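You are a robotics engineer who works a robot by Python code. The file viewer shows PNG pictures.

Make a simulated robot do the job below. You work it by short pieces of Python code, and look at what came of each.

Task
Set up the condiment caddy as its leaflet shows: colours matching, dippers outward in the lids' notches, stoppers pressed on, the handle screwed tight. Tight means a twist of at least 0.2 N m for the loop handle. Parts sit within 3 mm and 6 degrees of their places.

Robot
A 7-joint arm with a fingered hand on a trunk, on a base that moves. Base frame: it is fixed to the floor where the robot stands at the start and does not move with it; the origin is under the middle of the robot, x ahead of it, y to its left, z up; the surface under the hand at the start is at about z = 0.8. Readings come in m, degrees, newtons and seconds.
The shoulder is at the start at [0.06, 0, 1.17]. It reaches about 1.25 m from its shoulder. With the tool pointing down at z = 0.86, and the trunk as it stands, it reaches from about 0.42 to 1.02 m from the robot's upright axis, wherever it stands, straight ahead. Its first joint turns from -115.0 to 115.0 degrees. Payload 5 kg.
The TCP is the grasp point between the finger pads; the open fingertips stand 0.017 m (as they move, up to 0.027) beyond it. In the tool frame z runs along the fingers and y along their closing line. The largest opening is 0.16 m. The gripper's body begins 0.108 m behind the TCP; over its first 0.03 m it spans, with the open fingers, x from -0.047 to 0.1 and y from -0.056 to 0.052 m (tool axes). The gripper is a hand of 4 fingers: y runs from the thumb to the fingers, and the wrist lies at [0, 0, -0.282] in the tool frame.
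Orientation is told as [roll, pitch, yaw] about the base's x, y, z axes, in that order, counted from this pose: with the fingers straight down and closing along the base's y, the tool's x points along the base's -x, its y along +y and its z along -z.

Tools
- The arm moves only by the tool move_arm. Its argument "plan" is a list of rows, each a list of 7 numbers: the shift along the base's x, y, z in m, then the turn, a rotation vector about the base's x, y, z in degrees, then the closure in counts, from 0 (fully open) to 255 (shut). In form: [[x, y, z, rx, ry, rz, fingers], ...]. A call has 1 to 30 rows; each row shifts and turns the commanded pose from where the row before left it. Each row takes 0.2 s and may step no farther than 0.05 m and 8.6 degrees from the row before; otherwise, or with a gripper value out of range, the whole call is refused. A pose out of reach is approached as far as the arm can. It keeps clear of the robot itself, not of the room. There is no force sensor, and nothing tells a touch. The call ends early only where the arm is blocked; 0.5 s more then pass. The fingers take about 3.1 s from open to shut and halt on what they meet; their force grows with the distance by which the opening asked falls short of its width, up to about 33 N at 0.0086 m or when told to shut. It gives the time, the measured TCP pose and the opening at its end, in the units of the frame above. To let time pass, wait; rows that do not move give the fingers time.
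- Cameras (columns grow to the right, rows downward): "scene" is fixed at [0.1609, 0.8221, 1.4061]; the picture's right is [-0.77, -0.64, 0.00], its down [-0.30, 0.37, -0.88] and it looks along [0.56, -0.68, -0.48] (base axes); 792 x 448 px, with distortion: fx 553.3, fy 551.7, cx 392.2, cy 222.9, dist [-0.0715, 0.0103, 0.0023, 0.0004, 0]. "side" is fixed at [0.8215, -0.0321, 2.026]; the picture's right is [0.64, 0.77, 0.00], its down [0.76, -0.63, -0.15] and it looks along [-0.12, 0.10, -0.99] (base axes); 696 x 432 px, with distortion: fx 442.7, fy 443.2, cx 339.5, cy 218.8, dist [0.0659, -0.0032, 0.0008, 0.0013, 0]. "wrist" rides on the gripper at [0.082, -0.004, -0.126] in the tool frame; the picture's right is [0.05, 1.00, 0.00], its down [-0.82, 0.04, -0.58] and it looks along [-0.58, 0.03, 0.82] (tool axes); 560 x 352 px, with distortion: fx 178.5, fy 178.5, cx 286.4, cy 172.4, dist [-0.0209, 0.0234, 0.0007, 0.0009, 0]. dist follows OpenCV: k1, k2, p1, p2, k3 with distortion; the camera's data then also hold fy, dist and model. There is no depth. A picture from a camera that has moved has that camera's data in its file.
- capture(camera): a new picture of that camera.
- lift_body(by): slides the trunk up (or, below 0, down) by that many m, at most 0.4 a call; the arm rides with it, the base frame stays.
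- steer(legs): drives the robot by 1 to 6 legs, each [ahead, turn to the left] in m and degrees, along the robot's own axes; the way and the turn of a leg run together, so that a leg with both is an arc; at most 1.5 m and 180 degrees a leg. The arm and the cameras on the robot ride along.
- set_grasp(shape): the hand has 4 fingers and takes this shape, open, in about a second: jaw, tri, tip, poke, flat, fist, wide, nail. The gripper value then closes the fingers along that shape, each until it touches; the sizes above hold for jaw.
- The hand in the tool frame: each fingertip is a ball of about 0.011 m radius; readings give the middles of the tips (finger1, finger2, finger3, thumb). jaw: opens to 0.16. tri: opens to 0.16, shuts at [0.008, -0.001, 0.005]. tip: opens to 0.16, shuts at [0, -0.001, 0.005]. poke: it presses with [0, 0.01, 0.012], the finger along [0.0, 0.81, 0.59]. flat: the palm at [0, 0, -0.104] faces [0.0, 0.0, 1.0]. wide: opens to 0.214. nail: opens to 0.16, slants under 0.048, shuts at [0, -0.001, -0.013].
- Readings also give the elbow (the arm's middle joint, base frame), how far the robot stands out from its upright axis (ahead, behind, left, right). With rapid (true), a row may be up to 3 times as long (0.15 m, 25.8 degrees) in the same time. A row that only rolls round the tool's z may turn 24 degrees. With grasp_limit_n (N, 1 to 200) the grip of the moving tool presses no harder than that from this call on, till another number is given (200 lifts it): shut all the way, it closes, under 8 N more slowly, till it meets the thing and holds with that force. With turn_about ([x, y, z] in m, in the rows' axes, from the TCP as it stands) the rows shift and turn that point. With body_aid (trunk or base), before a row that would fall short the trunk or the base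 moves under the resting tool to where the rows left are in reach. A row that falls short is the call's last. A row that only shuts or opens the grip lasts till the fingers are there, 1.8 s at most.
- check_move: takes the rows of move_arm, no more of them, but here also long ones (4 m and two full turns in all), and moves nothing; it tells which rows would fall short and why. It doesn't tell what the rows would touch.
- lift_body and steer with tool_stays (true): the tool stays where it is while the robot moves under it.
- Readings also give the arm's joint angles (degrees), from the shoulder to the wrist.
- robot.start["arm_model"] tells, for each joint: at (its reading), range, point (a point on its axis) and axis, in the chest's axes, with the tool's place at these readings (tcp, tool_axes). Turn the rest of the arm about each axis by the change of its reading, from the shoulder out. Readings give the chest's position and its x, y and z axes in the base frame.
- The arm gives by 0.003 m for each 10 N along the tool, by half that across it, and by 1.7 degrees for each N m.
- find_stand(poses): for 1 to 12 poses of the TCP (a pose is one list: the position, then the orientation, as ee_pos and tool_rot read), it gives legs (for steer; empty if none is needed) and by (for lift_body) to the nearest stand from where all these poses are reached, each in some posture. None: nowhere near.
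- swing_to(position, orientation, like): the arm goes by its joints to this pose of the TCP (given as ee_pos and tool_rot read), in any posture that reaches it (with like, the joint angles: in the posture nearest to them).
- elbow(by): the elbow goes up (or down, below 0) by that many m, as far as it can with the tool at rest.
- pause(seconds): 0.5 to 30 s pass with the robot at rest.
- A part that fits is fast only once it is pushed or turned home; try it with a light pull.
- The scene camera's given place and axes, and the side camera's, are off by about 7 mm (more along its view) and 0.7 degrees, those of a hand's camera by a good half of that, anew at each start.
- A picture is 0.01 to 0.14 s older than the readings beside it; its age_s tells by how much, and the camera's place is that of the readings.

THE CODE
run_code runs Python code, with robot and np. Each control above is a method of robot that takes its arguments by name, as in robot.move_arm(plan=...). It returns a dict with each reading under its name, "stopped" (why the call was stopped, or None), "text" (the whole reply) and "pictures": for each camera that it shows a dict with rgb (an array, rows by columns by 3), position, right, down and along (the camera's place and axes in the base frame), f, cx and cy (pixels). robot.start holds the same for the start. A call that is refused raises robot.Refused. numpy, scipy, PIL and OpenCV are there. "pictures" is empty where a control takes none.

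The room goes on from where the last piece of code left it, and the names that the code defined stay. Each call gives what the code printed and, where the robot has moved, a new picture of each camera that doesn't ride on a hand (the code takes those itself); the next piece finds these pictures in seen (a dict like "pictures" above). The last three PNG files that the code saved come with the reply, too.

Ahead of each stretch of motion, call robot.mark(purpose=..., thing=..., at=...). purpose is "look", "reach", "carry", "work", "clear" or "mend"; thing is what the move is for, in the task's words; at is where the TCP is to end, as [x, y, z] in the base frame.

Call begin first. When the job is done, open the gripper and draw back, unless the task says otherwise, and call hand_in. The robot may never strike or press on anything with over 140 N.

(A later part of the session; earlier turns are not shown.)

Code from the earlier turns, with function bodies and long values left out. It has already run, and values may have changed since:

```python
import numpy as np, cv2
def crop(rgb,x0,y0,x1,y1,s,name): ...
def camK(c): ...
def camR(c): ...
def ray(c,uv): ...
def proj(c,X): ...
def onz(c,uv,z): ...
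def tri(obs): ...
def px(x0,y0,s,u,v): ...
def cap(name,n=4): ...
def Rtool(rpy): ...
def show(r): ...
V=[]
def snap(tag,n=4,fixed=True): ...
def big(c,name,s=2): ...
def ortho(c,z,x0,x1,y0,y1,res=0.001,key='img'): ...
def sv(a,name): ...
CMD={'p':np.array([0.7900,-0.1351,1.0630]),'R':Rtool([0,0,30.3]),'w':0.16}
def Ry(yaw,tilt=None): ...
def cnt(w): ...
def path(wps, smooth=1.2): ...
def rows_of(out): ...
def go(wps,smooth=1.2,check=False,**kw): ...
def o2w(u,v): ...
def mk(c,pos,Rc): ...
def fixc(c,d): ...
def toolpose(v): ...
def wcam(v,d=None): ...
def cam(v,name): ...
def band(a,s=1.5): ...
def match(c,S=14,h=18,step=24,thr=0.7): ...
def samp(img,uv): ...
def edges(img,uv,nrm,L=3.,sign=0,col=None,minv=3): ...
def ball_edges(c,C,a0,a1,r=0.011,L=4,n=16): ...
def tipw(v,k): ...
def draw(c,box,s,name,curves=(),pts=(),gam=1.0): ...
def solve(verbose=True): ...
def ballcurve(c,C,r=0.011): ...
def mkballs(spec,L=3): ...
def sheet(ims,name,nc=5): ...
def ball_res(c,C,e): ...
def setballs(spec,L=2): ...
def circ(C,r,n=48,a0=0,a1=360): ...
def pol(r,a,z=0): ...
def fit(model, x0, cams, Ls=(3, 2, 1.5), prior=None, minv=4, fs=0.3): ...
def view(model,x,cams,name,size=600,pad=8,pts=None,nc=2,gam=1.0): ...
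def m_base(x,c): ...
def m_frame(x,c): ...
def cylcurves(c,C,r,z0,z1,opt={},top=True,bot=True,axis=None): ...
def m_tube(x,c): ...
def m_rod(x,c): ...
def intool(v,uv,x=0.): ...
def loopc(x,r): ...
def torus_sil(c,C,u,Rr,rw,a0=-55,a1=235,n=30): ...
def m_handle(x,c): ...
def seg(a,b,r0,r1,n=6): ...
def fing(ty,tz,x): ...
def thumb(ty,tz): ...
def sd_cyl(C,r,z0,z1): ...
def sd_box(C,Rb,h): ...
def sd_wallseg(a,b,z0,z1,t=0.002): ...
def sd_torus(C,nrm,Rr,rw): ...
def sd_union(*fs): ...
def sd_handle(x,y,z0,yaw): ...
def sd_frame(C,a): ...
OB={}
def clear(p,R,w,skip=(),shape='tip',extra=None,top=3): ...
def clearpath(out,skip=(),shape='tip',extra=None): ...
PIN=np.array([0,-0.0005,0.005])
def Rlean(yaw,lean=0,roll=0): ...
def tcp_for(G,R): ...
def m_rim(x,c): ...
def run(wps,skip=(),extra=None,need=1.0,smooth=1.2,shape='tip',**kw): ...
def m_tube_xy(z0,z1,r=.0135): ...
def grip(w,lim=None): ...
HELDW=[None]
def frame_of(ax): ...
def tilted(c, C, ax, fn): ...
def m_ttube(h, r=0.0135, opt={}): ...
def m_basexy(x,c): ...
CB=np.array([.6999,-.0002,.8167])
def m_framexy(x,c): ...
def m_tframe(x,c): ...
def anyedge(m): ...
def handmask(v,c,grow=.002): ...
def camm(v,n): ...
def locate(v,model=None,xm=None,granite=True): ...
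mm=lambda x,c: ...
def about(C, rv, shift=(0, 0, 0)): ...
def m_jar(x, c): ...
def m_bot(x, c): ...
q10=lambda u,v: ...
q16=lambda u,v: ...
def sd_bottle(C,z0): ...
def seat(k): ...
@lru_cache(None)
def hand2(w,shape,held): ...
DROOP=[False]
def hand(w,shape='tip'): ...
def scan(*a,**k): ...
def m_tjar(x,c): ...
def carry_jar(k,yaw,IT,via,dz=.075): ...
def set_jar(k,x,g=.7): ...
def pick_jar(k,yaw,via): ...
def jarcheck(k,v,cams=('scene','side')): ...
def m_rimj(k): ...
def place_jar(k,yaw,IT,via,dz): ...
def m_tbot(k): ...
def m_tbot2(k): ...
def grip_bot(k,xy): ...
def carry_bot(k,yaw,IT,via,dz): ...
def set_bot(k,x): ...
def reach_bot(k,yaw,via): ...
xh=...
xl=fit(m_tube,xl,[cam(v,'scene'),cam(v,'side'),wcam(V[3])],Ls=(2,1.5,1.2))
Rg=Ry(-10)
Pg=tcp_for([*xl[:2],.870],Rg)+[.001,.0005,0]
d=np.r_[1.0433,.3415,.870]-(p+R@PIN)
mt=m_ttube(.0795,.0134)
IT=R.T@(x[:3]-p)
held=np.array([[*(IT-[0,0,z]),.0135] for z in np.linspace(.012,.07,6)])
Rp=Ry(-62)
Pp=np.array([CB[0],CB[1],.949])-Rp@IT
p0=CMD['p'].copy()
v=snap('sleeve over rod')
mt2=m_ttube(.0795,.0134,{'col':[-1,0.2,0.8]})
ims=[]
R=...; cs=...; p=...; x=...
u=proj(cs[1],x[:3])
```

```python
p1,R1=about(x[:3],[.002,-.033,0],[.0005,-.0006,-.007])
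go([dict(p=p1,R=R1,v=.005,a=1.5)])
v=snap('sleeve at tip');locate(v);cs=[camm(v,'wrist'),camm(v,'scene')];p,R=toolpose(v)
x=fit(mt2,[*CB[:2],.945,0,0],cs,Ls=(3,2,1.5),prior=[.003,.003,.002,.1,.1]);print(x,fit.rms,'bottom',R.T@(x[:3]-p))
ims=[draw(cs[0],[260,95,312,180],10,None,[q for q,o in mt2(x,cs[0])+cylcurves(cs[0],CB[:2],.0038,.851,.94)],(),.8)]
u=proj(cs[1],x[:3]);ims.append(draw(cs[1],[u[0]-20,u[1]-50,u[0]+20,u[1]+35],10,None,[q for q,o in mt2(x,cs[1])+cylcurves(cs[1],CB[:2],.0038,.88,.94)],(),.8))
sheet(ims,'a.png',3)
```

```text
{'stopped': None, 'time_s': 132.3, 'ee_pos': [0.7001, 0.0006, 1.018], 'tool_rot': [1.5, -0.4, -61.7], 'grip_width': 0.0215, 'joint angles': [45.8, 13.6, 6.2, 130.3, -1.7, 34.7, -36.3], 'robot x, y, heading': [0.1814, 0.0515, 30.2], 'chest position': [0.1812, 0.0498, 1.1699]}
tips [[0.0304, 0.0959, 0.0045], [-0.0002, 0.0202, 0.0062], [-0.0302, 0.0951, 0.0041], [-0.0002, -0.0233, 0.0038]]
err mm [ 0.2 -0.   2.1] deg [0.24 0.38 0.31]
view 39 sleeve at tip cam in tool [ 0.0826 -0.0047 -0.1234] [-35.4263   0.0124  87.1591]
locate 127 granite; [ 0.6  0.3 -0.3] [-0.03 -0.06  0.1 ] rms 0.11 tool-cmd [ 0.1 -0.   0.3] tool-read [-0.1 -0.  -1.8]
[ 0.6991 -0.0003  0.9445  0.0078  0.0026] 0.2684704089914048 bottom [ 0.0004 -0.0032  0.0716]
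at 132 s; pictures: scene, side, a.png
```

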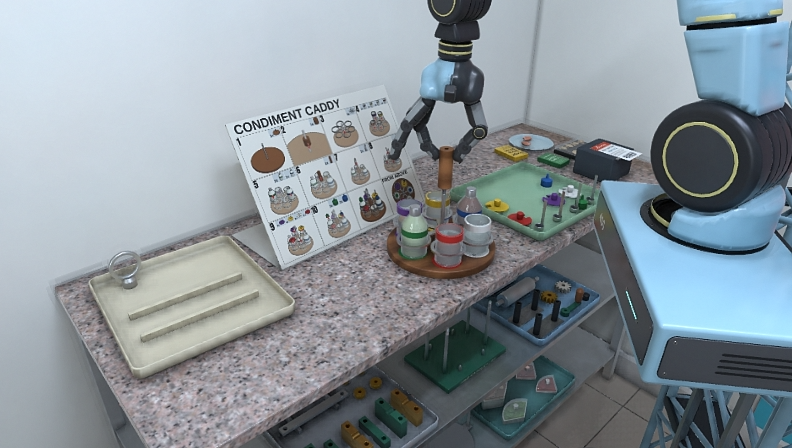

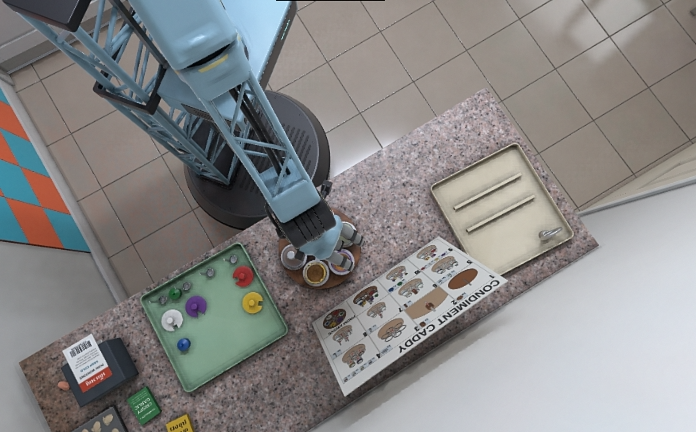

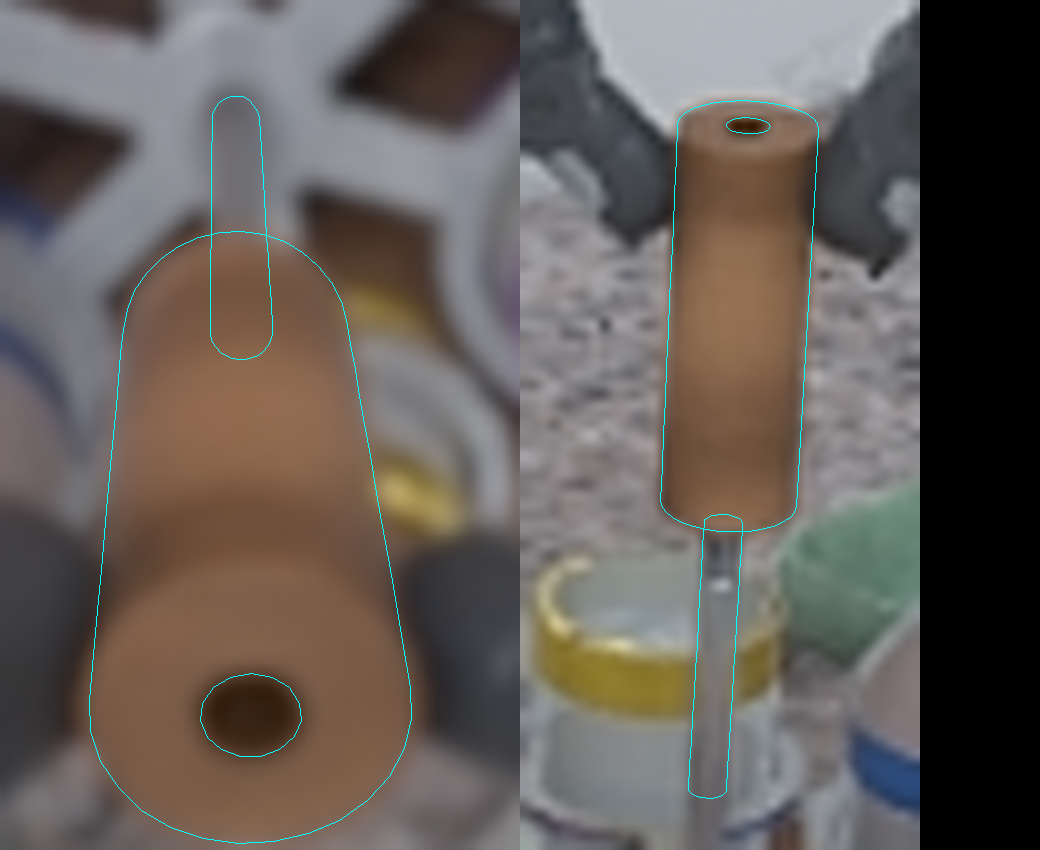

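```python
p1,R1=about(x[:3],[.002,-.006,0],[.0008,.0002,-.002])
go([dict(p=p1,R=R1,v=.003,a=1),dict(p=p1+[0,0,-.012],v=.004)])
v=snap('sleeve on tip');locate(v);cs=[camm(v,'wrist'),camm(v,'scene')];p,R=toolpose(v)
x=fit(mt2,[*CB[:2],.931,0,0],cs,Ls=(3,2,1.5),prior=[.003,.003,.002,.1,.1]);print(x,fit.rms,'bottom',R.T@(x[:3]-p))
if x[2]<.9335 and np.hypot(x[3],x[4])<.03:
    p0=CMD['p'].copy();dz=.8512-x[2]
    go([dict(p=p0+[0,0,dz+.01],v=.018),dict(p=p0+[0,0,dz],v=.006)])
    robot.mark(purpose='clear',thing='long sleeve',at=(CMD['p']+[0,0,.05]).tolist())
    grip(.04);HELDW[0]=None
    v=snap('sleeve set');locate(v);cs=[camm(v,'wrist'),camm(v,'scene')]
    x=fit(mt2,[*CB[:2],.851,0,0],cs,Ls=(3,2,1.5),prior=[.003,.003,.003,.02,.02]);print(x,fit.rms)
ims=[draw(cs[0],[255,110,315,190],10,None,(),(),.8)]
u=proj(cs[1],[*CB[:2],.9]);ims.append(draw(cs[1],[u[0]-30,u[1]-40,u[0]+30,u[1]+40],10,None,[q for q,o in mt2(x,cs[1])],(),.8))
sheet(ims,'a.png',3)
```

```text
{'stopped': None, 'time_s': 133.5, 'ee_pos': [0.6999, -0.0001, 1.0047], 'tool_rot': [2.1, -0.8, -61.8], 'grip_width': 0.0214, 'joint angles': [45.6, 14.7, 6.0, 131.2, -1.9, 32.0, -36.1], 'robot x, y, heading': [0.1814, 0.0515, 30.2], 'chest position': [0.1812, 0.0499, 1.1699]}
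tips [[0.0304, 0.0959, 0.0045], [-0.0002, 0.0202, 0.0062], [-0.0302, 0.0951, 0.0041], [-0.0002, -0.0233, 0.0038]]
err mm [-0.3 -0.8  2.8] deg [0.05 0.   0.22]
view 40 sleeve on tip cam in tool [ 0.0824 -0.0043 -0.1228] [-35.4636  -0.0119  87.0643]
locate 123 granite; [ 0.7  1.4 -0.4] [-0.02 -0.03  0.1 ] rms 0.11 tool-cmd [0.2 0.4 0.4] tool-read [ 0.5  1.1 -2.4]
[ 0.7003  0.0003  0.9311 -0.0035  0.0041] 0.172920338935328 bottom [ 0.0007 -0.0031  0.0712]
{'stopped': None, 'time_s': 135.2, 'ee_pos': [0.7011, 0.0017, 0.9243], 'tool_rot': [2.1, -0.9, -61.8], 'grip_width': 0.0214, 'joint angles': [45.8, 23.6, 6.4, 133.0, -5.6, 21.3, -32.7], 'robot x, y, heading': [0.1814, 0.0515, 30.2], 'chest position': [0.1812, 0.0497, 1.1694]}
tips [[0.0304, 0.0959, 0.0045], [-0.0002, 0.0202, 0.0062], [-0.0302, 0.0951, 0.0041], [-0.0002, -0.0233, 0.0038]]
err mm [0.9 1.  2.3] deg [-0.04 -0.04  0.22]
{'stopped': None, 'time_s': 136.7, 'ee_pos': [0.7008, 0.0021, 0.9241], 'tool_rot': [2.1, -0.8, -61.8], 'grip_width': 0.041, 'joint angles': [45.8, 23.6, 6.4, 133.1, -5.5, 21.3, -32.7], 'robot x, y, heading': [0.1814, 0.0515, 30.2], 'chest position': [0.1812, 0.0499, 1.1694]}
tips [[0.0297, 0.1236, -0.0133], [0.0006, 0.0313, 0.0066], [-0.03, 0.1234, -0.0135], [-0.0001, -0.0327, 0.0042]]
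view 41 sleeve set cam in tool [ 0.0821 -0.0052 -0.1226] [-35.4862  -0.0426  87.1599]
locate 76 granite; [-0.1  0.7 -0.3] [ 0.03 -0.05  0.18] rms 0.12 tool-cmd [-0.4  1.  -0.4] tool-read [-1.  -0.5 -2.5]
[ 0.6996  0.0001  0.8498 -0.0001  0.0077] 0.2738409979015804
at 137 s; pictures: scene, side, a.png
```

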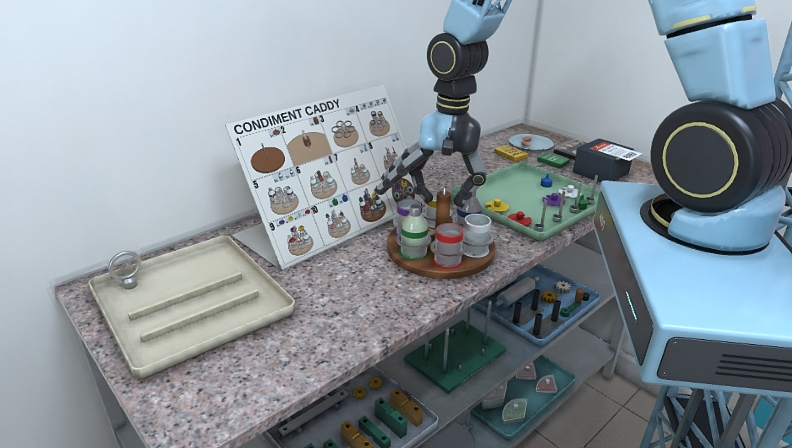

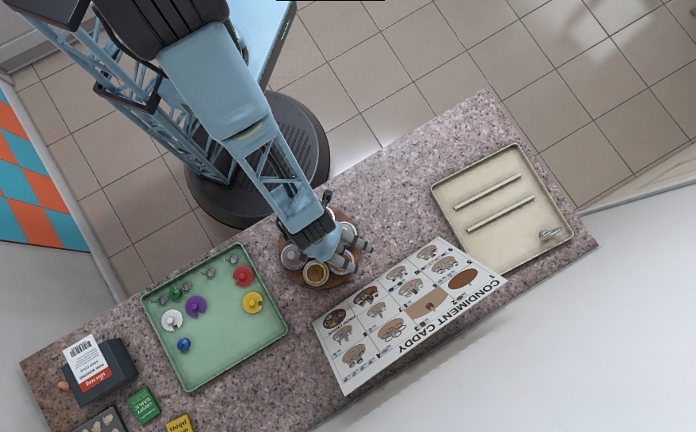

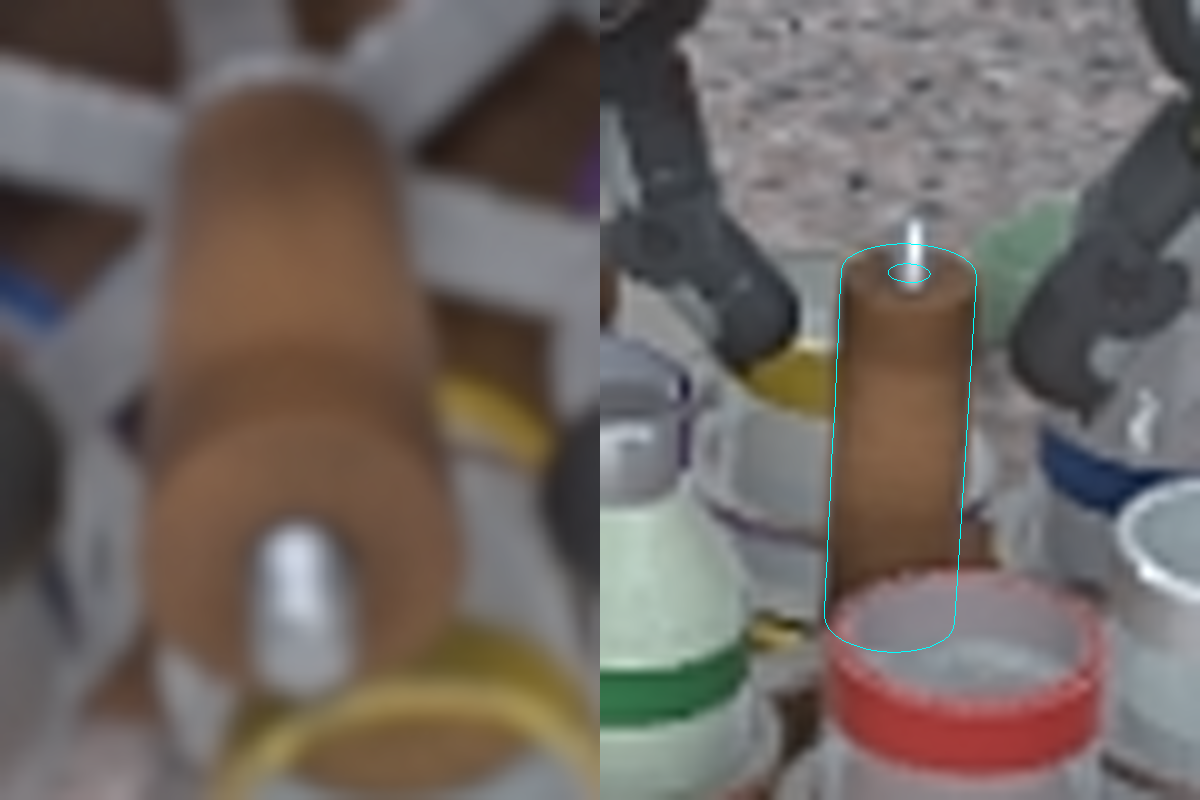

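```python
OB['sleeve']=sd_cyl(CB,.0135,.85,.930)
Rg=Ry(xh[5]-90);Pg=tcp_for([xh[0],xh[1],.849],Rg)+[.0005,0,0]
DROOP[0]=True;print(clear(Pg,Rg,.074,['handle']));DROOP[0]=False
robot.mark(purpose='reach',thing='loop handle',at=Pg.tolist())
p0=CMD['p'].copy()
r=run([dict(p=p0+[0,0,.03],v=.02),dict(p=p0+[0,.01,.06],v=.03),dict(p=[.78,.22,.98],R=Ry(-40),w=.055,v=.045),dict(p=[.92,.42,.96],R=Ry(-12),w=.07,v=.045),dict(p=Pg+[-.005,-.002,.065],R=Rg,w=.076,v=.04),dict(p=Pg+[0,0,.025],v=.02)],need=3)
v=snap('over handle');locate(v);cs=[camm(v,'wrist'),camm(v,'scene')]
big(v['wrist'],'b.png')
ims=[draw(cs[0],[235,110,340,200],8,None,(),(),1.2)]
ims+=view(m_handle,xh,cs,None,700,12);sheet(ims,'a.png',2)
```

```text
[(19.7, 'rimL', 'mid'), (34.0, 'wall', 'palm'), (34.3, 'floor', 'mid')]
21 rows; clear [(6.4, 'sleeve', 'thumb', 0), (13.9, 'handle', 'mid', 20), (15.7, 'rod', 'thumb', 1), (24.8, 'jar white', 'thumb', 0), (26.7, 'jar purple', 'mid', 0)]
{'stopped': None, 'time_s': 141.4, 'ee_pos': [1.0656, 0.4958, 0.8834], 'tool_rot': [-0.1, 0.0, -8.6], 'grip_width': 0.0748, 'joint angles': [9.9, 72.0, 18.9, 40.3, -19.2, 69.9, -48.1], 'robot x, y, heading': [0.1814, 0.0515, 30.2], 'chest position': [0.181, 0.0489, 1.1689]}
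tips [[0.0294, 0.1235, -0.0154], [0.0001, 0.0478, 0.0068], [-0.0304, 0.1248, -0.0146], [-0.0003, -0.0504, 0.0041]]
err mm [-0.   1.8  4.4] deg [-0.1   0.01 -0.29]
view 42 over handle cam in tool [ 0.0813 -0.0047 -0.1226] [-35.1577  -0.0473  87.0757]
locate 0 granite; [0. 0. 0.] [0. 0. 0.] rms 0.0 tool-cmd [0.4 0.8 1.7] tool-read [ 0.4 -1.  -2.7]
at 141 s; pictures: scene, side, b.png, a.png
```

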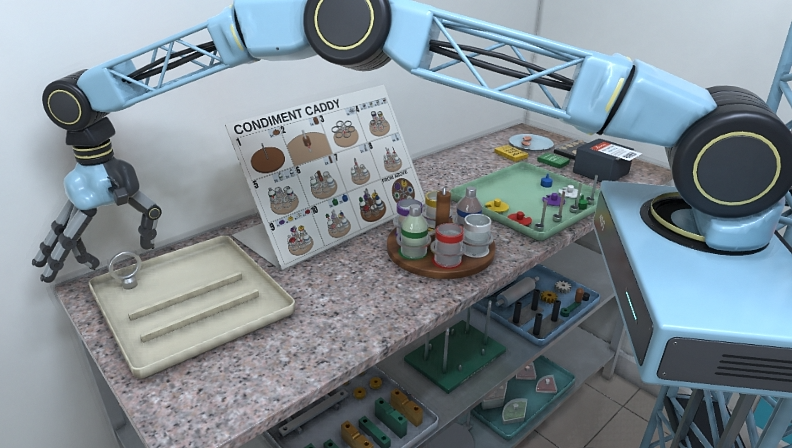

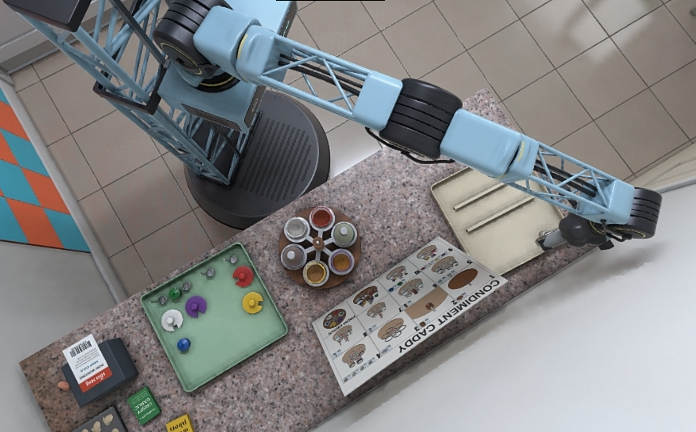

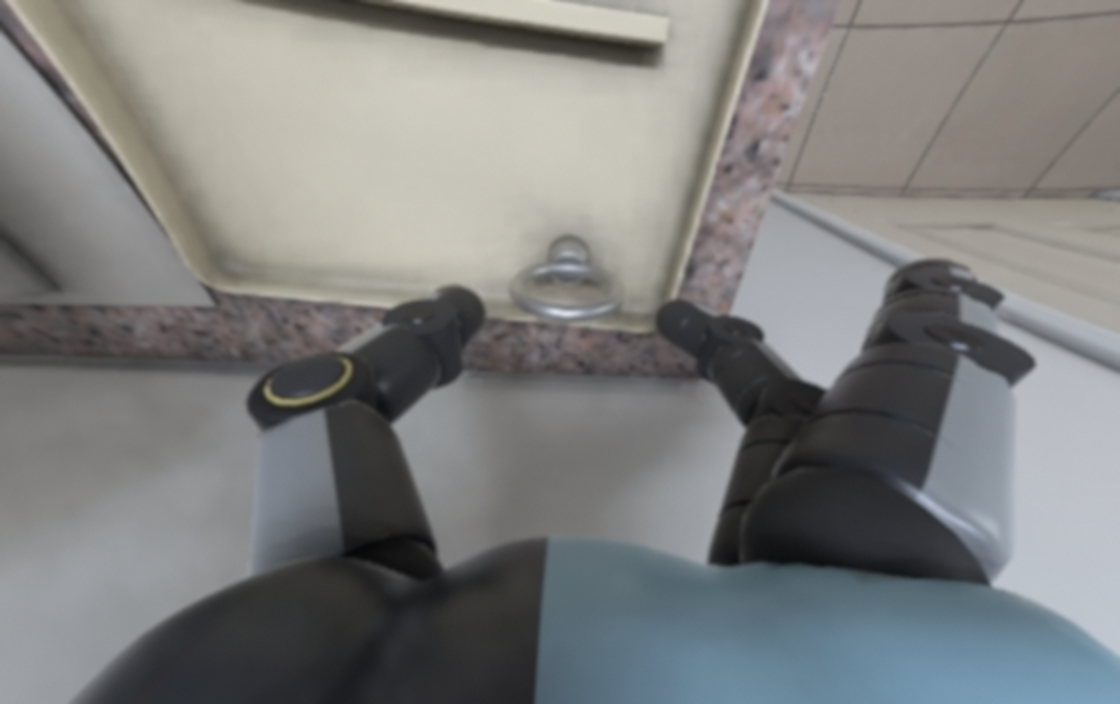

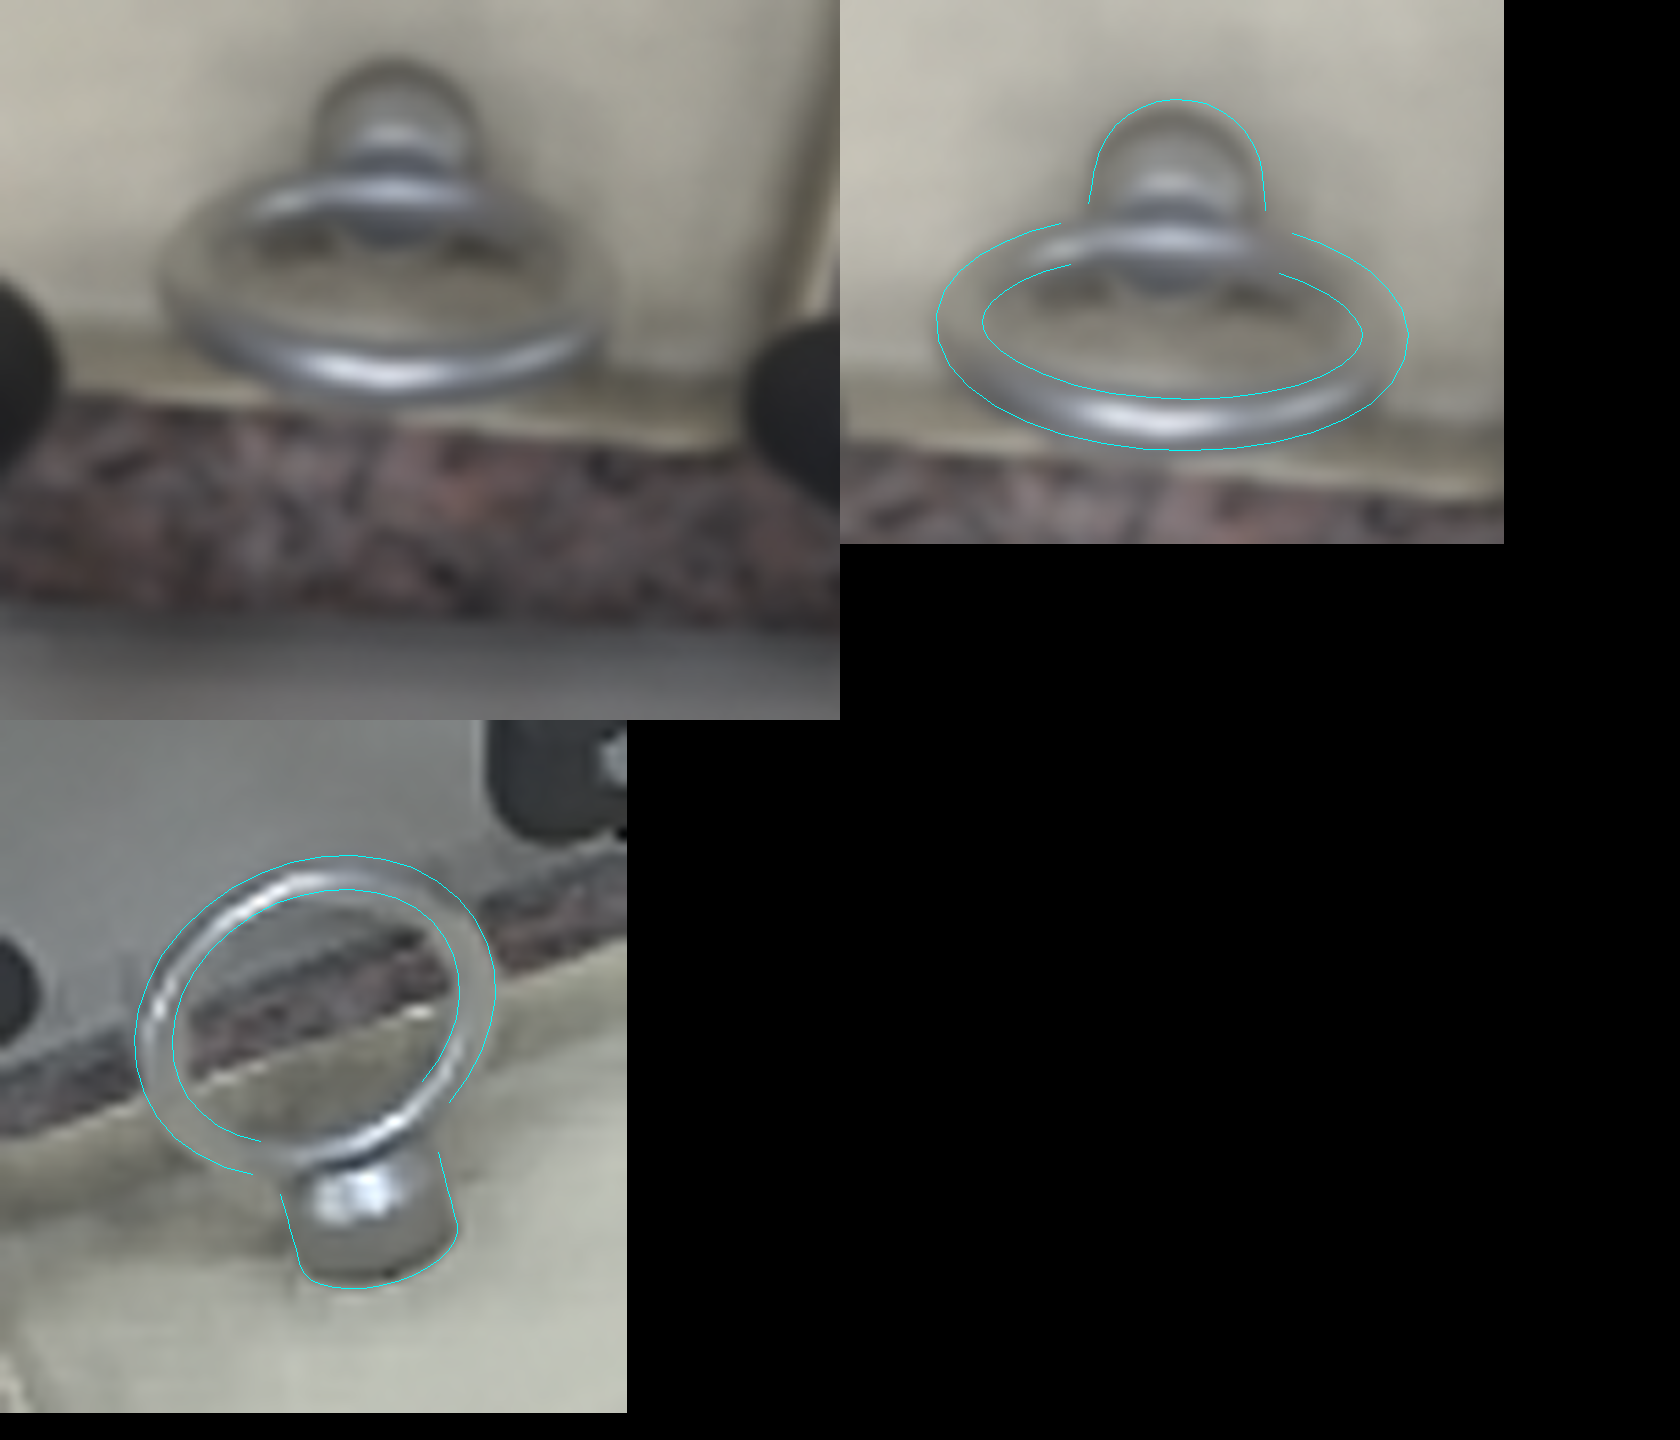

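```python
HP=dict(hc=.0455,R=.0262,rw=.0034,rn=.0125)
def m_th(x,c): # bottom xyz, tx, ty, yaw
    hc,Rr,rw,rn=(x[6:10] if len(x)>6 else HP.values())
    def fn(cl):
        a,b=torus_sil(cl,np.array([0,0,hc]),pol(1,x[5]),Rr,rw,-50,230,36)
        return [(a,{}),(b,{})]+cylcurves(cl,np.zeros(2),rn,0,.012,{},False,True)
    return tilted(c,x[:3],np.array([x[3],x[4],1]),fn)
x0=[1.065,.4935,.803,0,0,81.7,*HP.values()]
xsn=fit(m_th,x0,[cs[1],cam(V[35],'scene'),cam(V[35],'side'),cam(V[30],'side')],Ls=(1.5,1.2,1.2),prior=[.003,.003,.0002,.0001,.0001,5,.002,.002,.001,.001]);print(xsn,fit.rms)
xw=fit(m_th,x0,cs[:1],Ls=(2.5,2,1.5),prior=[.003,.003,.0002,.0001,.0001,5,.001,.002,.001,.001],minv=2.5);print(xw,fit.rms)
ims=view(m_th,xw,cs[:1],None,800,8,fit.pts)+view(m_th,xsn,cs[1:],None,600,8);sheet(ims,'a.png')
print(toolpose(v)[0],CMD['p'])
```

```text
[ 1.0651  0.4935  0.8027  0.     -0.     82.1177  0.0439  0.0259  0.0033  0.013 ] 0.22852469022956529
[ 1.0663  0.4926  0.803  -0.     -0.     80.7857  0.0444  0.0258  0.0038  0.0135] 0.18763319529316647
[1.066  0.4948 0.8807] [1.0656 0.494  0.879 ]
at 141 s; pictures: a.png
```

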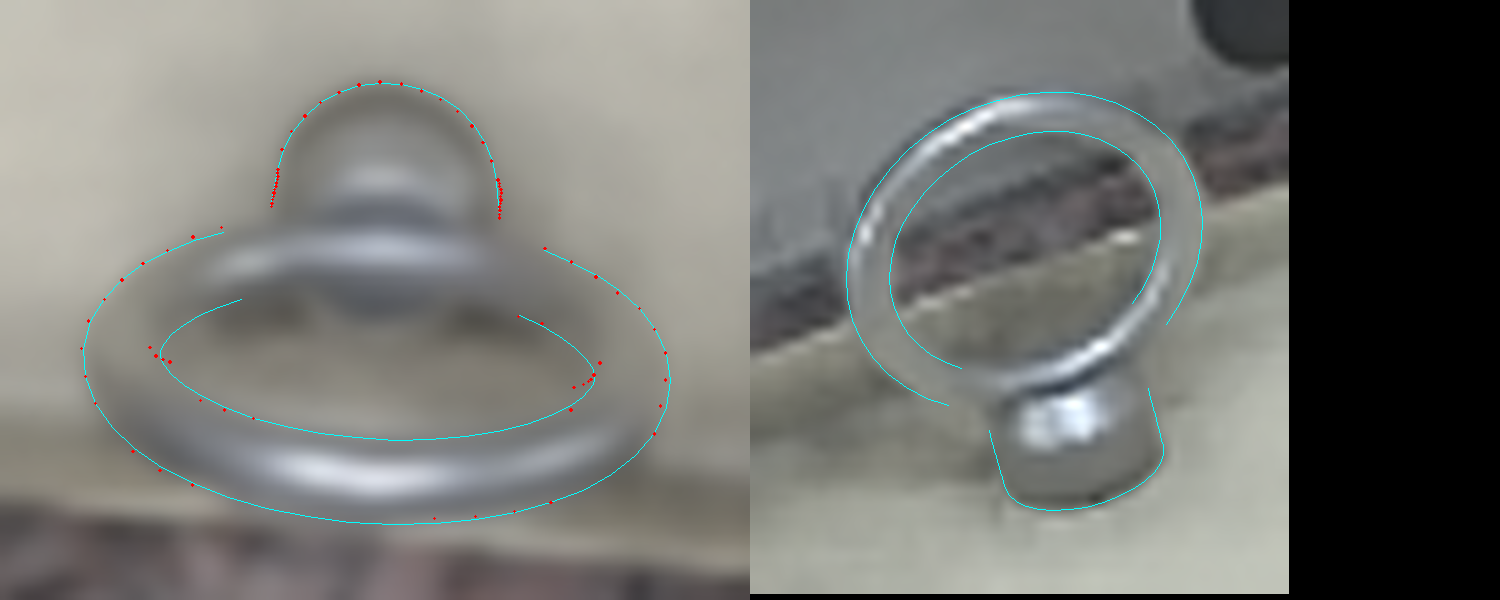

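```python
HP.update(hc=.0442,R=.0258,rw=.0036,rn=.0131)
go([dict(p=CMD['p']+[-.0005,-.0013,-.0275],v=.014)])
grip(.047,25);HELDW[0]=.055
v=snap('handle gripped');cs=[camm(v,'wrist'),camm(v,'scene')];p,R=toolpose(v)
x=fit(m_th,[1.0651,.4935,.803,0,0,81.4],cs[:1],Ls=(3,2,1.5),prior=[.003,.003,.0005,.05,.05,5],minv=2.5);IT=R.T@(x[:3]-p);print(x,fit.rms,IT)
x2=fit(m_th,[1.0651,.4935,.803,0,0,81.4],cs[1:],Ls=(2,1.5),prior=[.002,.002,.0005,.03,.03,5]);print(x2)
ims=view(m_th,x,cs[:1],None,700,14)+view(m_th,x2,cs[1:],None,700,14);sheet(ims,'a.png')
```

```text
{'stopped': None, 'time_s': 142.6, 'ee_pos': [1.0648, 0.4934, 0.8539], 'tool_rot': [-0.3, 0.0, -8.0], 'grip_width': 0.0748, 'joint angles': [9.9, 73.5, 18.6, 40.7, -19.4, 68.0, -48.5], 'robot x, y, heading': [0.1814, 0.0515, 30.2], 'chest position': [0.181, 0.0489, 1.1689]}
tips [[0.0294, 0.1235, -0.0154], [0.0001, 0.0478, 0.0068], [-0.0304, 0.1248, -0.0146], [-0.0003, -0.0504, 0.0041]]
err mm [-0.3  0.7  2.4] deg [-0.3   0.04  0.31]
{'stopped': None, 'time_s': 143.9, 'ee_pos': [1.065, 0.4934, 0.8536], 'tool_rot': [-0.3, 0.0, -8.0], 'grip_width': 0.0544, 'joint angles': [10.0, 73.5, 18.6, 40.8, -19.4, 67.9, -48.5], 'robot x, y, heading': [0.1814, 0.0515, 30.2], 'chest position': [0.1812, 0.049, 1.1689]}
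tips [[0.0298, 0.1096, -0.0025], [0.0, 0.0363, 0.0053], [-0.0298, 0.11, -0.0029], [0.0005, -0.0409, 0.0028]]
view 43 handle gripped cam in tool [ 0.0812 -0.0054 -0.1247] [-35.2596   0.1632  87.1682]
[ 1.0668  0.4921  0.8032 -0.0364 -0.0109 82.2727] 0.18224000897784157 [-0.0011  0.0004  0.0499]
[ 1.0662  0.4936  0.8029 -0.0336 -0.0239 81.8411]
at 144 s; pictures: scene, side, a.png
```

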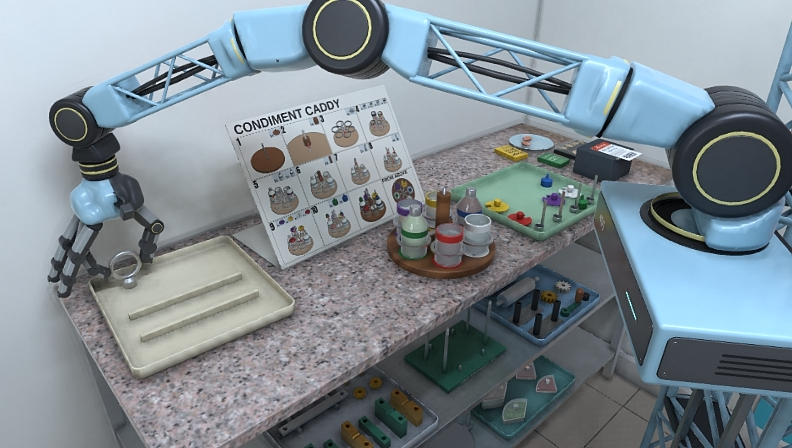

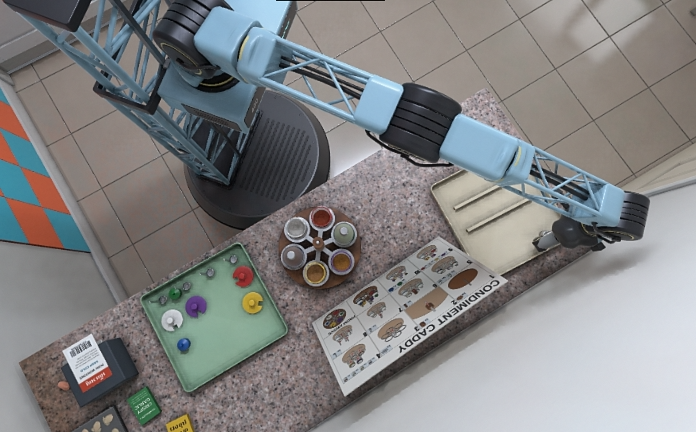

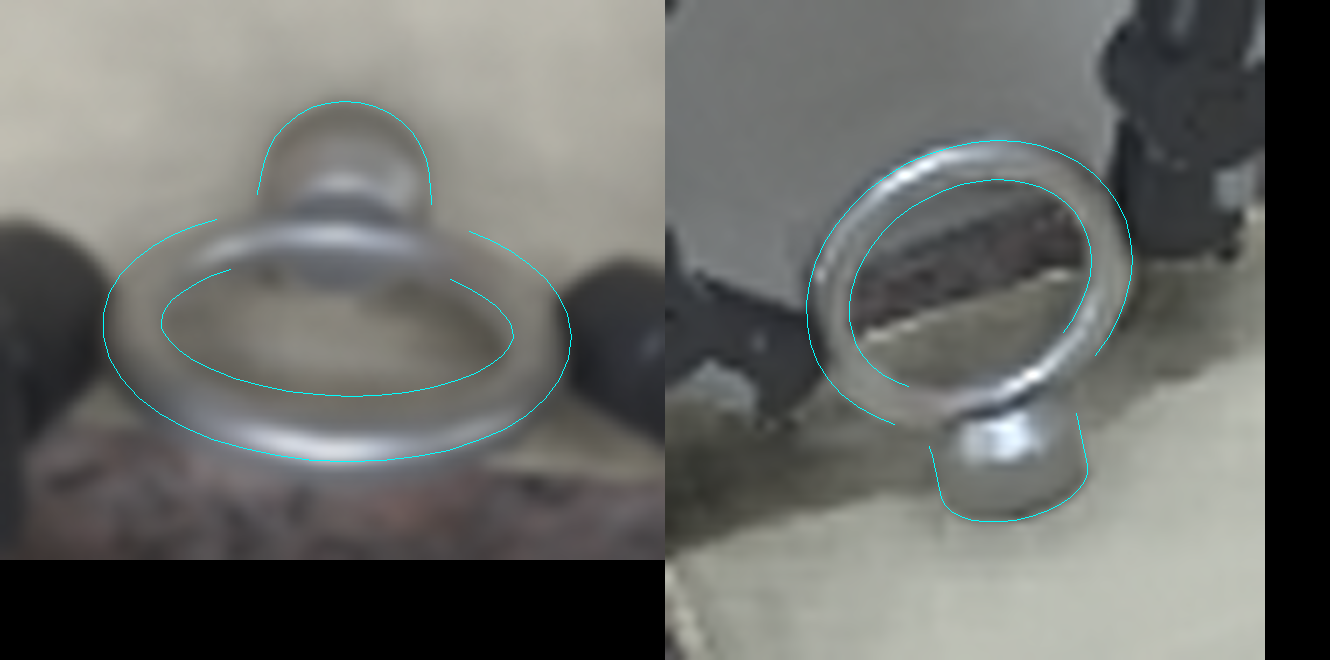

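```python
del OB['handle']
IT=np.array([-.0005,-.0002,.0492])
held=np.r_[[[*(IT-[0,0,.012]),.013]],[[0,.026*np.cos(a),.005+.026*np.sin(a),.004] for a in np.linspace(0,6.28,12)]]
Rp=Ry(72);Pp=np.array([CB[0],CB[1],.949])-Rp@IT
robot.mark(purpose='carry',thing='loop handle',at=(Pp+[0,0,-.008]).tolist())
p0=CMD['p'].copy()
wps=[dict(p=p0+[0,0,.025],v=.012),dict(p=p0+[-.02,-.01,.07],v=.028),dict(p=[.90,.40,.98],R=Ry(10),v=.038),dict(p=[.78,.2,1.025],R=Ry(42)),dict(p=Pp+[.008,.025,.022],R=Rp,v=.035),dict(p=Pp,v=.015)]
go(wps,check=True)
r=run(wps,extra=held,skip=['floor'],need=2);print([l for l in r['text'].split('\n') if 'allow' in l])
v=snap('handle over rod');locate(v);cs=[camm(v,'wrist'),camm(v,'scene')];p,R=toolpose(v)
x0=[*(p+R@IT),0,0,162]
ims=view(m_th,x0,cs,None,700,18,gam=.9);sheet(ims,'a.png');big(v['wrist'],'b.png')
```

```text
24 rows every row is in reach
fingertips at the last pose, as now bent (base frame): [[0.587, 0.005, 1.003], [0.665, 0.011, 0.994], [0.605, 0.062, 1.003], [0.738, -0.013, 0.997]]
24 rows; clear [(7.0, 'rod', 'held', 23), (18.0, 'sleeve', 'held', 23), (23.4, 'rimL', 'held', 0), (34.3, 'wall', 'palm', 0), (48.3, 'bottle green', 'held', 19)]
{'stopped': None, 'time_s': 149.2, 'ee_pos': [0.6994, 0.0003, 0.9991], 'tool_rot': [0.2, 0.2, 72.1], 'grip_width': 0.0544, 'joint angles': [77.9, 21.0, 43.3, 129.8, -24.1, 37.4, -148.6], 'robot x, y, heading': [0.1814, 0.0515, 30.2], 'chest position': [0.1812, 0.0489, 1.1694]}
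tips [[0.0305, 0.095, 0.0048], [0.0, 0.0363, 0.0053], [-0.0299, 0.0985, 0.0048], [0.0008, -0.0406, 0.0037]]
err mm [-0.2  0.9  0.9] deg [-0.13  0.25  0.1 ]
["joints allow a turn about the tool's z of: [360.0, -60.0]"]
view 44 handle over rod cam in tool [ 0.0821 -0.0046 -0.124 ] [-35.2817   0.0018  87.0641]
locate 200 granite; [-1.  -1.6  0.8] [-0.02  0.04  0.05] rms 0.12 tool-cmd [-0.4 -0.9  0.6] tool-read [-0.3 -1.8 -0.3]
at 149 s; pictures: scene, side, a.png, b.png
```

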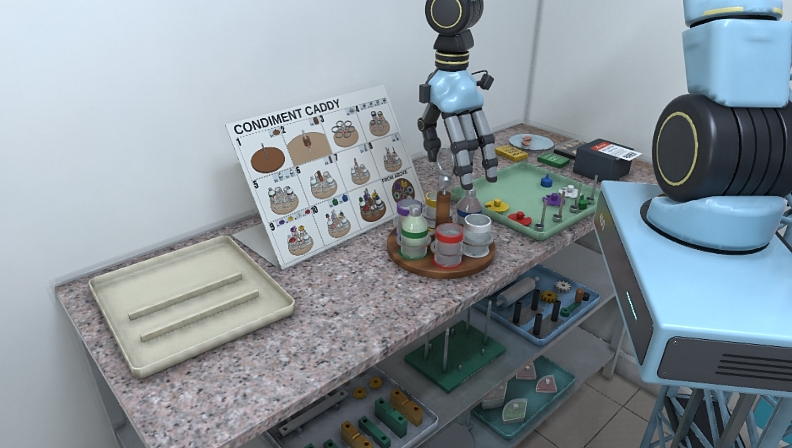

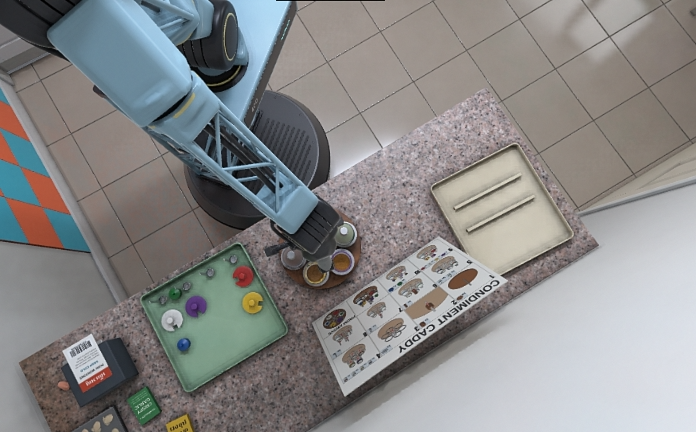

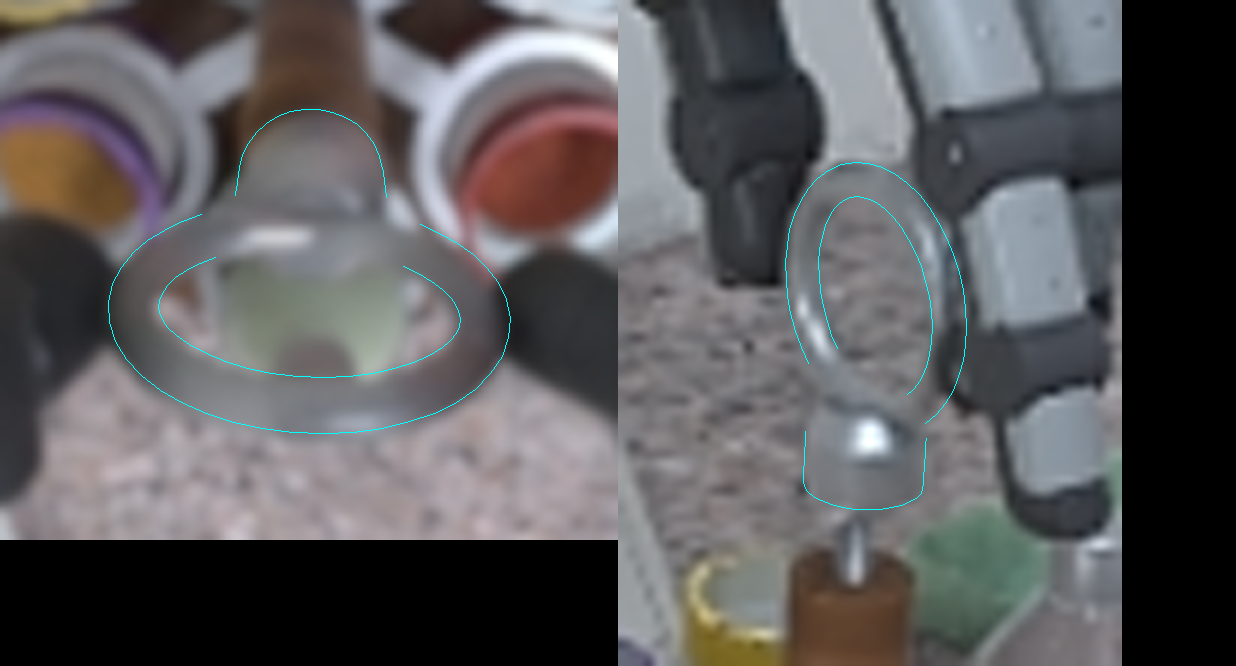

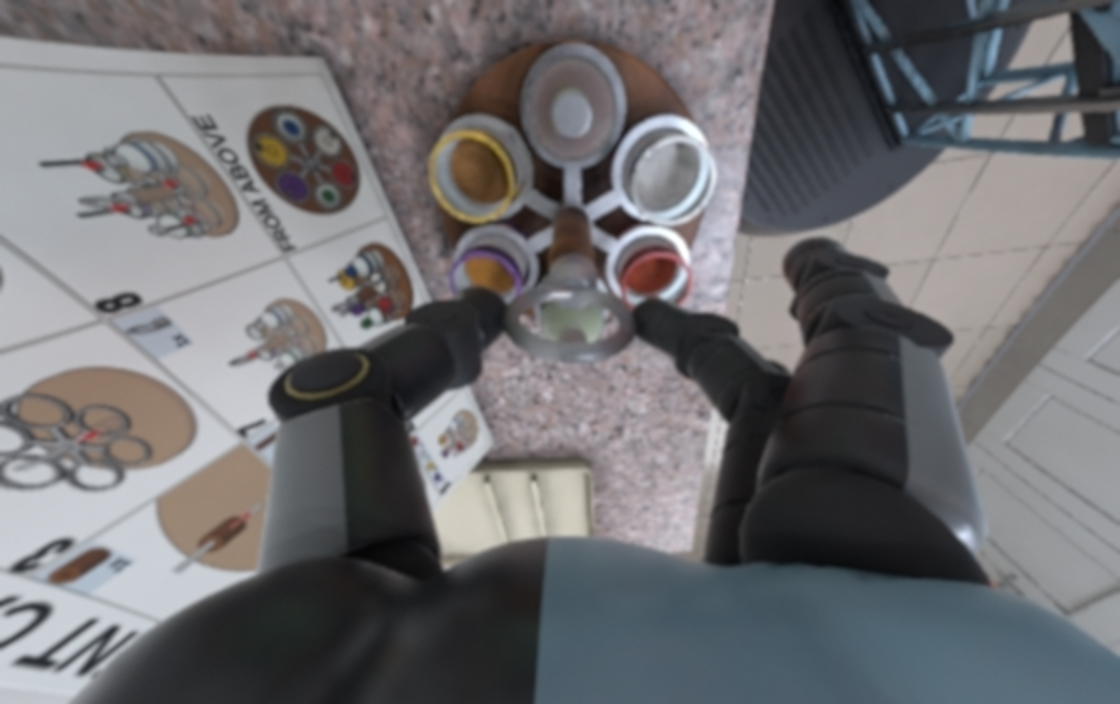

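```python
def m_th2(x,c):
    o=m_th(x,c)
    if c['img'].shape[1]==560:
        o=[(p,dict(k,col=[1,.2,-1.2],minv=1.5)) if j>=2 else (p,k) for j,(p,k) in enumerate(o)]
    return o
x=fit(m_th2,x0,cs,Ls=(2,1.5,1.2),prior=[.003,.003,.002,.05,.05,3],minv=2.5);print(x,fit.rms,R.T@(x[:3]-p))
pp=fit.pts
xr=fit(mt2,[*CB[:2],.85,0,0],cs,Ls=(1.5,1.2),prior=[.002,.002,.001,.002,.002]);print('sleeve',xr)
view(lambda x,c:m_th(x,c)+cylcurves(c,CB[:2],.0038,.93,.941)+cylcurves(c,CB[:2],.0134,.89,.9295,{},True,False),x,cs,'a.png',850,6,pp,gam=.9)
```

```text
[  0.6991   0.       0.9495   0.0231  -0.0133 161.5048] 0.4928872836878054 [-0.0016  0.0003  0.0494]
sleeve [ 0.7007  0.001   0.8497 -0.0227  0.0003]
at 149 s; pictures: a.png
```

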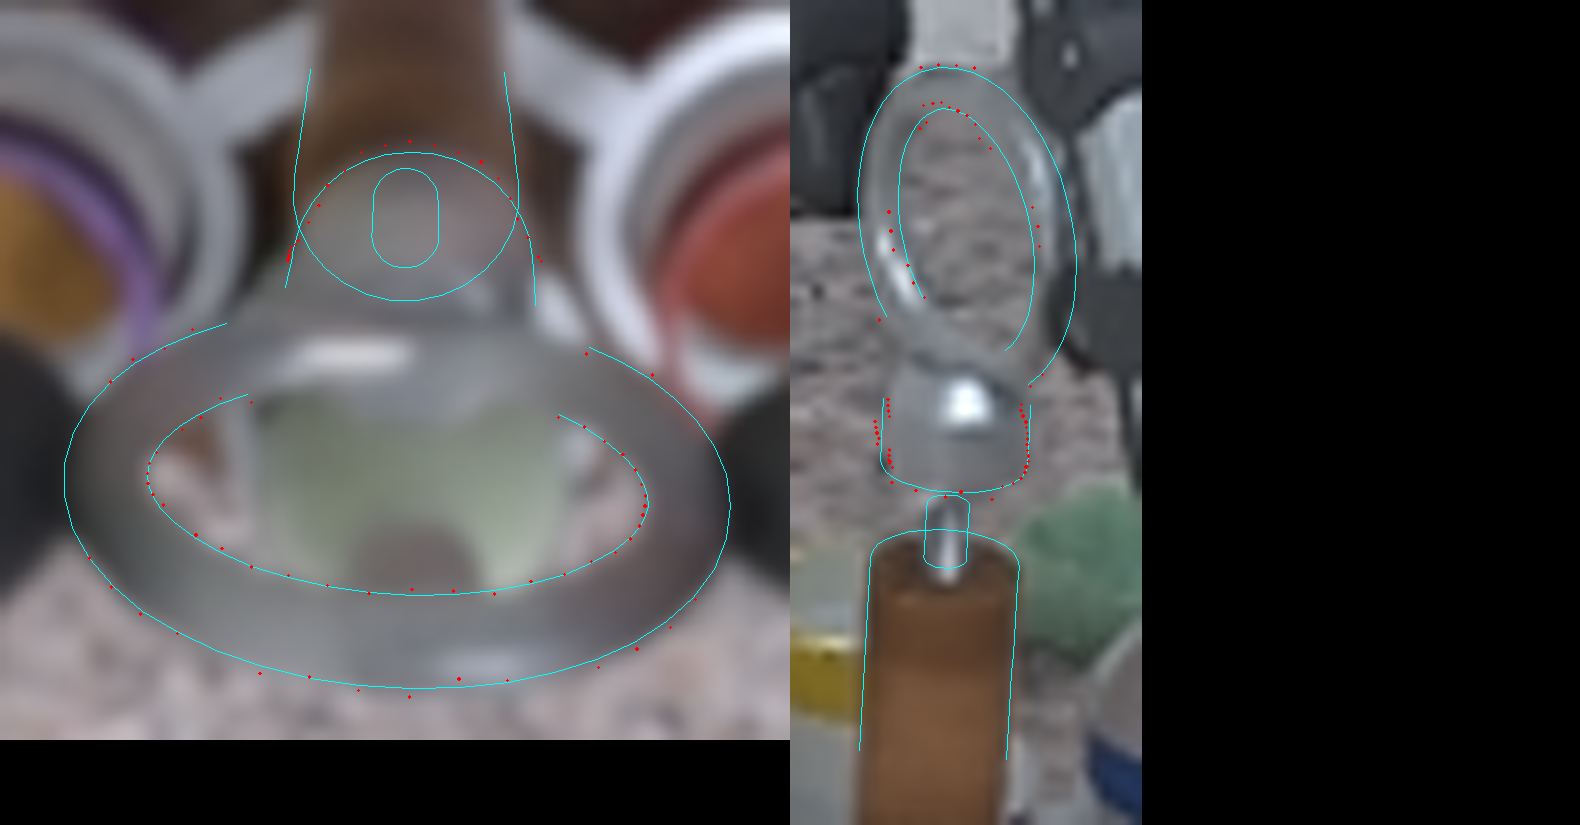

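```python
p1,R1=about(x[:3],[-.007,-.016,0],[.0009,.0005,-.005])
go([dict(p=p1,R=R1,v=.004,a=1),dict(p=p1+[0,0,-.0065],v=.003)])
def handle_look(tag,z,name='a.png'):
    v=snap(tag);locate(v);cs=[camm(v,'wrist'),camm(v,'scene')];p,R=toolpose(v)
    yaw=np.degrees(np.arctan2(R[1,1],R[0,1]))
    x=fit(m_th2,[*CB[:2],z,0,0,yaw],cs,Ls=(2.5,2,1.5,1.2),prior=[.002,.002,.004,.03,.03,4],minv=2.5);print('handle',x,fit.rms,'in tool',R.T@(x[:3]-p),'yaw diff',x[5]-yaw)
    u=proj(cs[1],[*CB[:2],.96])
    ims=[draw(cs[0],[240,115,335,195],7,None,[q for q,o in m_th(x,cs[0])],(),.9),draw(cs[1],[u[0]-25,u[1]-28,u[0]+25,u[1]+28],10,None,[q for q,o in m_th(x,cs[1])],(),.9),draw(cs[1],[u[0]-25,u[1]-28,u[0]+25,u[1]+28],10,None,(),(),.9)]
    sheet(ims,name,3);return x
x=handle_look('handle on tip',.939)
```

```text
{'stopped': None, 'time_s': 150.5, 'ee_pos': [0.6996, 0.0003, 0.9885], 'tool_rot': [-0.8, 0.4, 71.9], 'grip_width': 0.0544, 'joint angles': [76.3, 21.5, 41.8, 130.8, -26.3, 35.0, -146.4], 'robot x, y, heading': [0.1814, 0.0515, 30.2], 'chest position': [0.1813, 0.0487, 1.1694]}
tips [[0.0305, 0.095, 0.0048], [0.0, 0.0363, 0.0053], [-0.0299, 0.0985, 0.0048], [0.0008, -0.0406, 0.0037]]
err mm [-0.1  0.1  1.8] deg [-0.23  0.28 -0.1 ]
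view 45 handle on tip cam in tool [ 0.0811 -0.0043 -0.1232] [-35.2027   0.085   86.8887]
locate 210 granite; [-0.4 -1.2  0.8] [ 0.05 -0.05  0.09] rms 0.11 tool-cmd [-0.2 -0.4  0.6] tool-read [-0.1 -0.5 -1.2]
handle [  0.6991   0.       0.9377   0.0365   0.0159 159.9839] 0.4389402472915597 in tool [-0.0004  0.0011  0.0496] yaw diff -2.1028899408974837
at 151 s; pictures: scene, side, a.png
```

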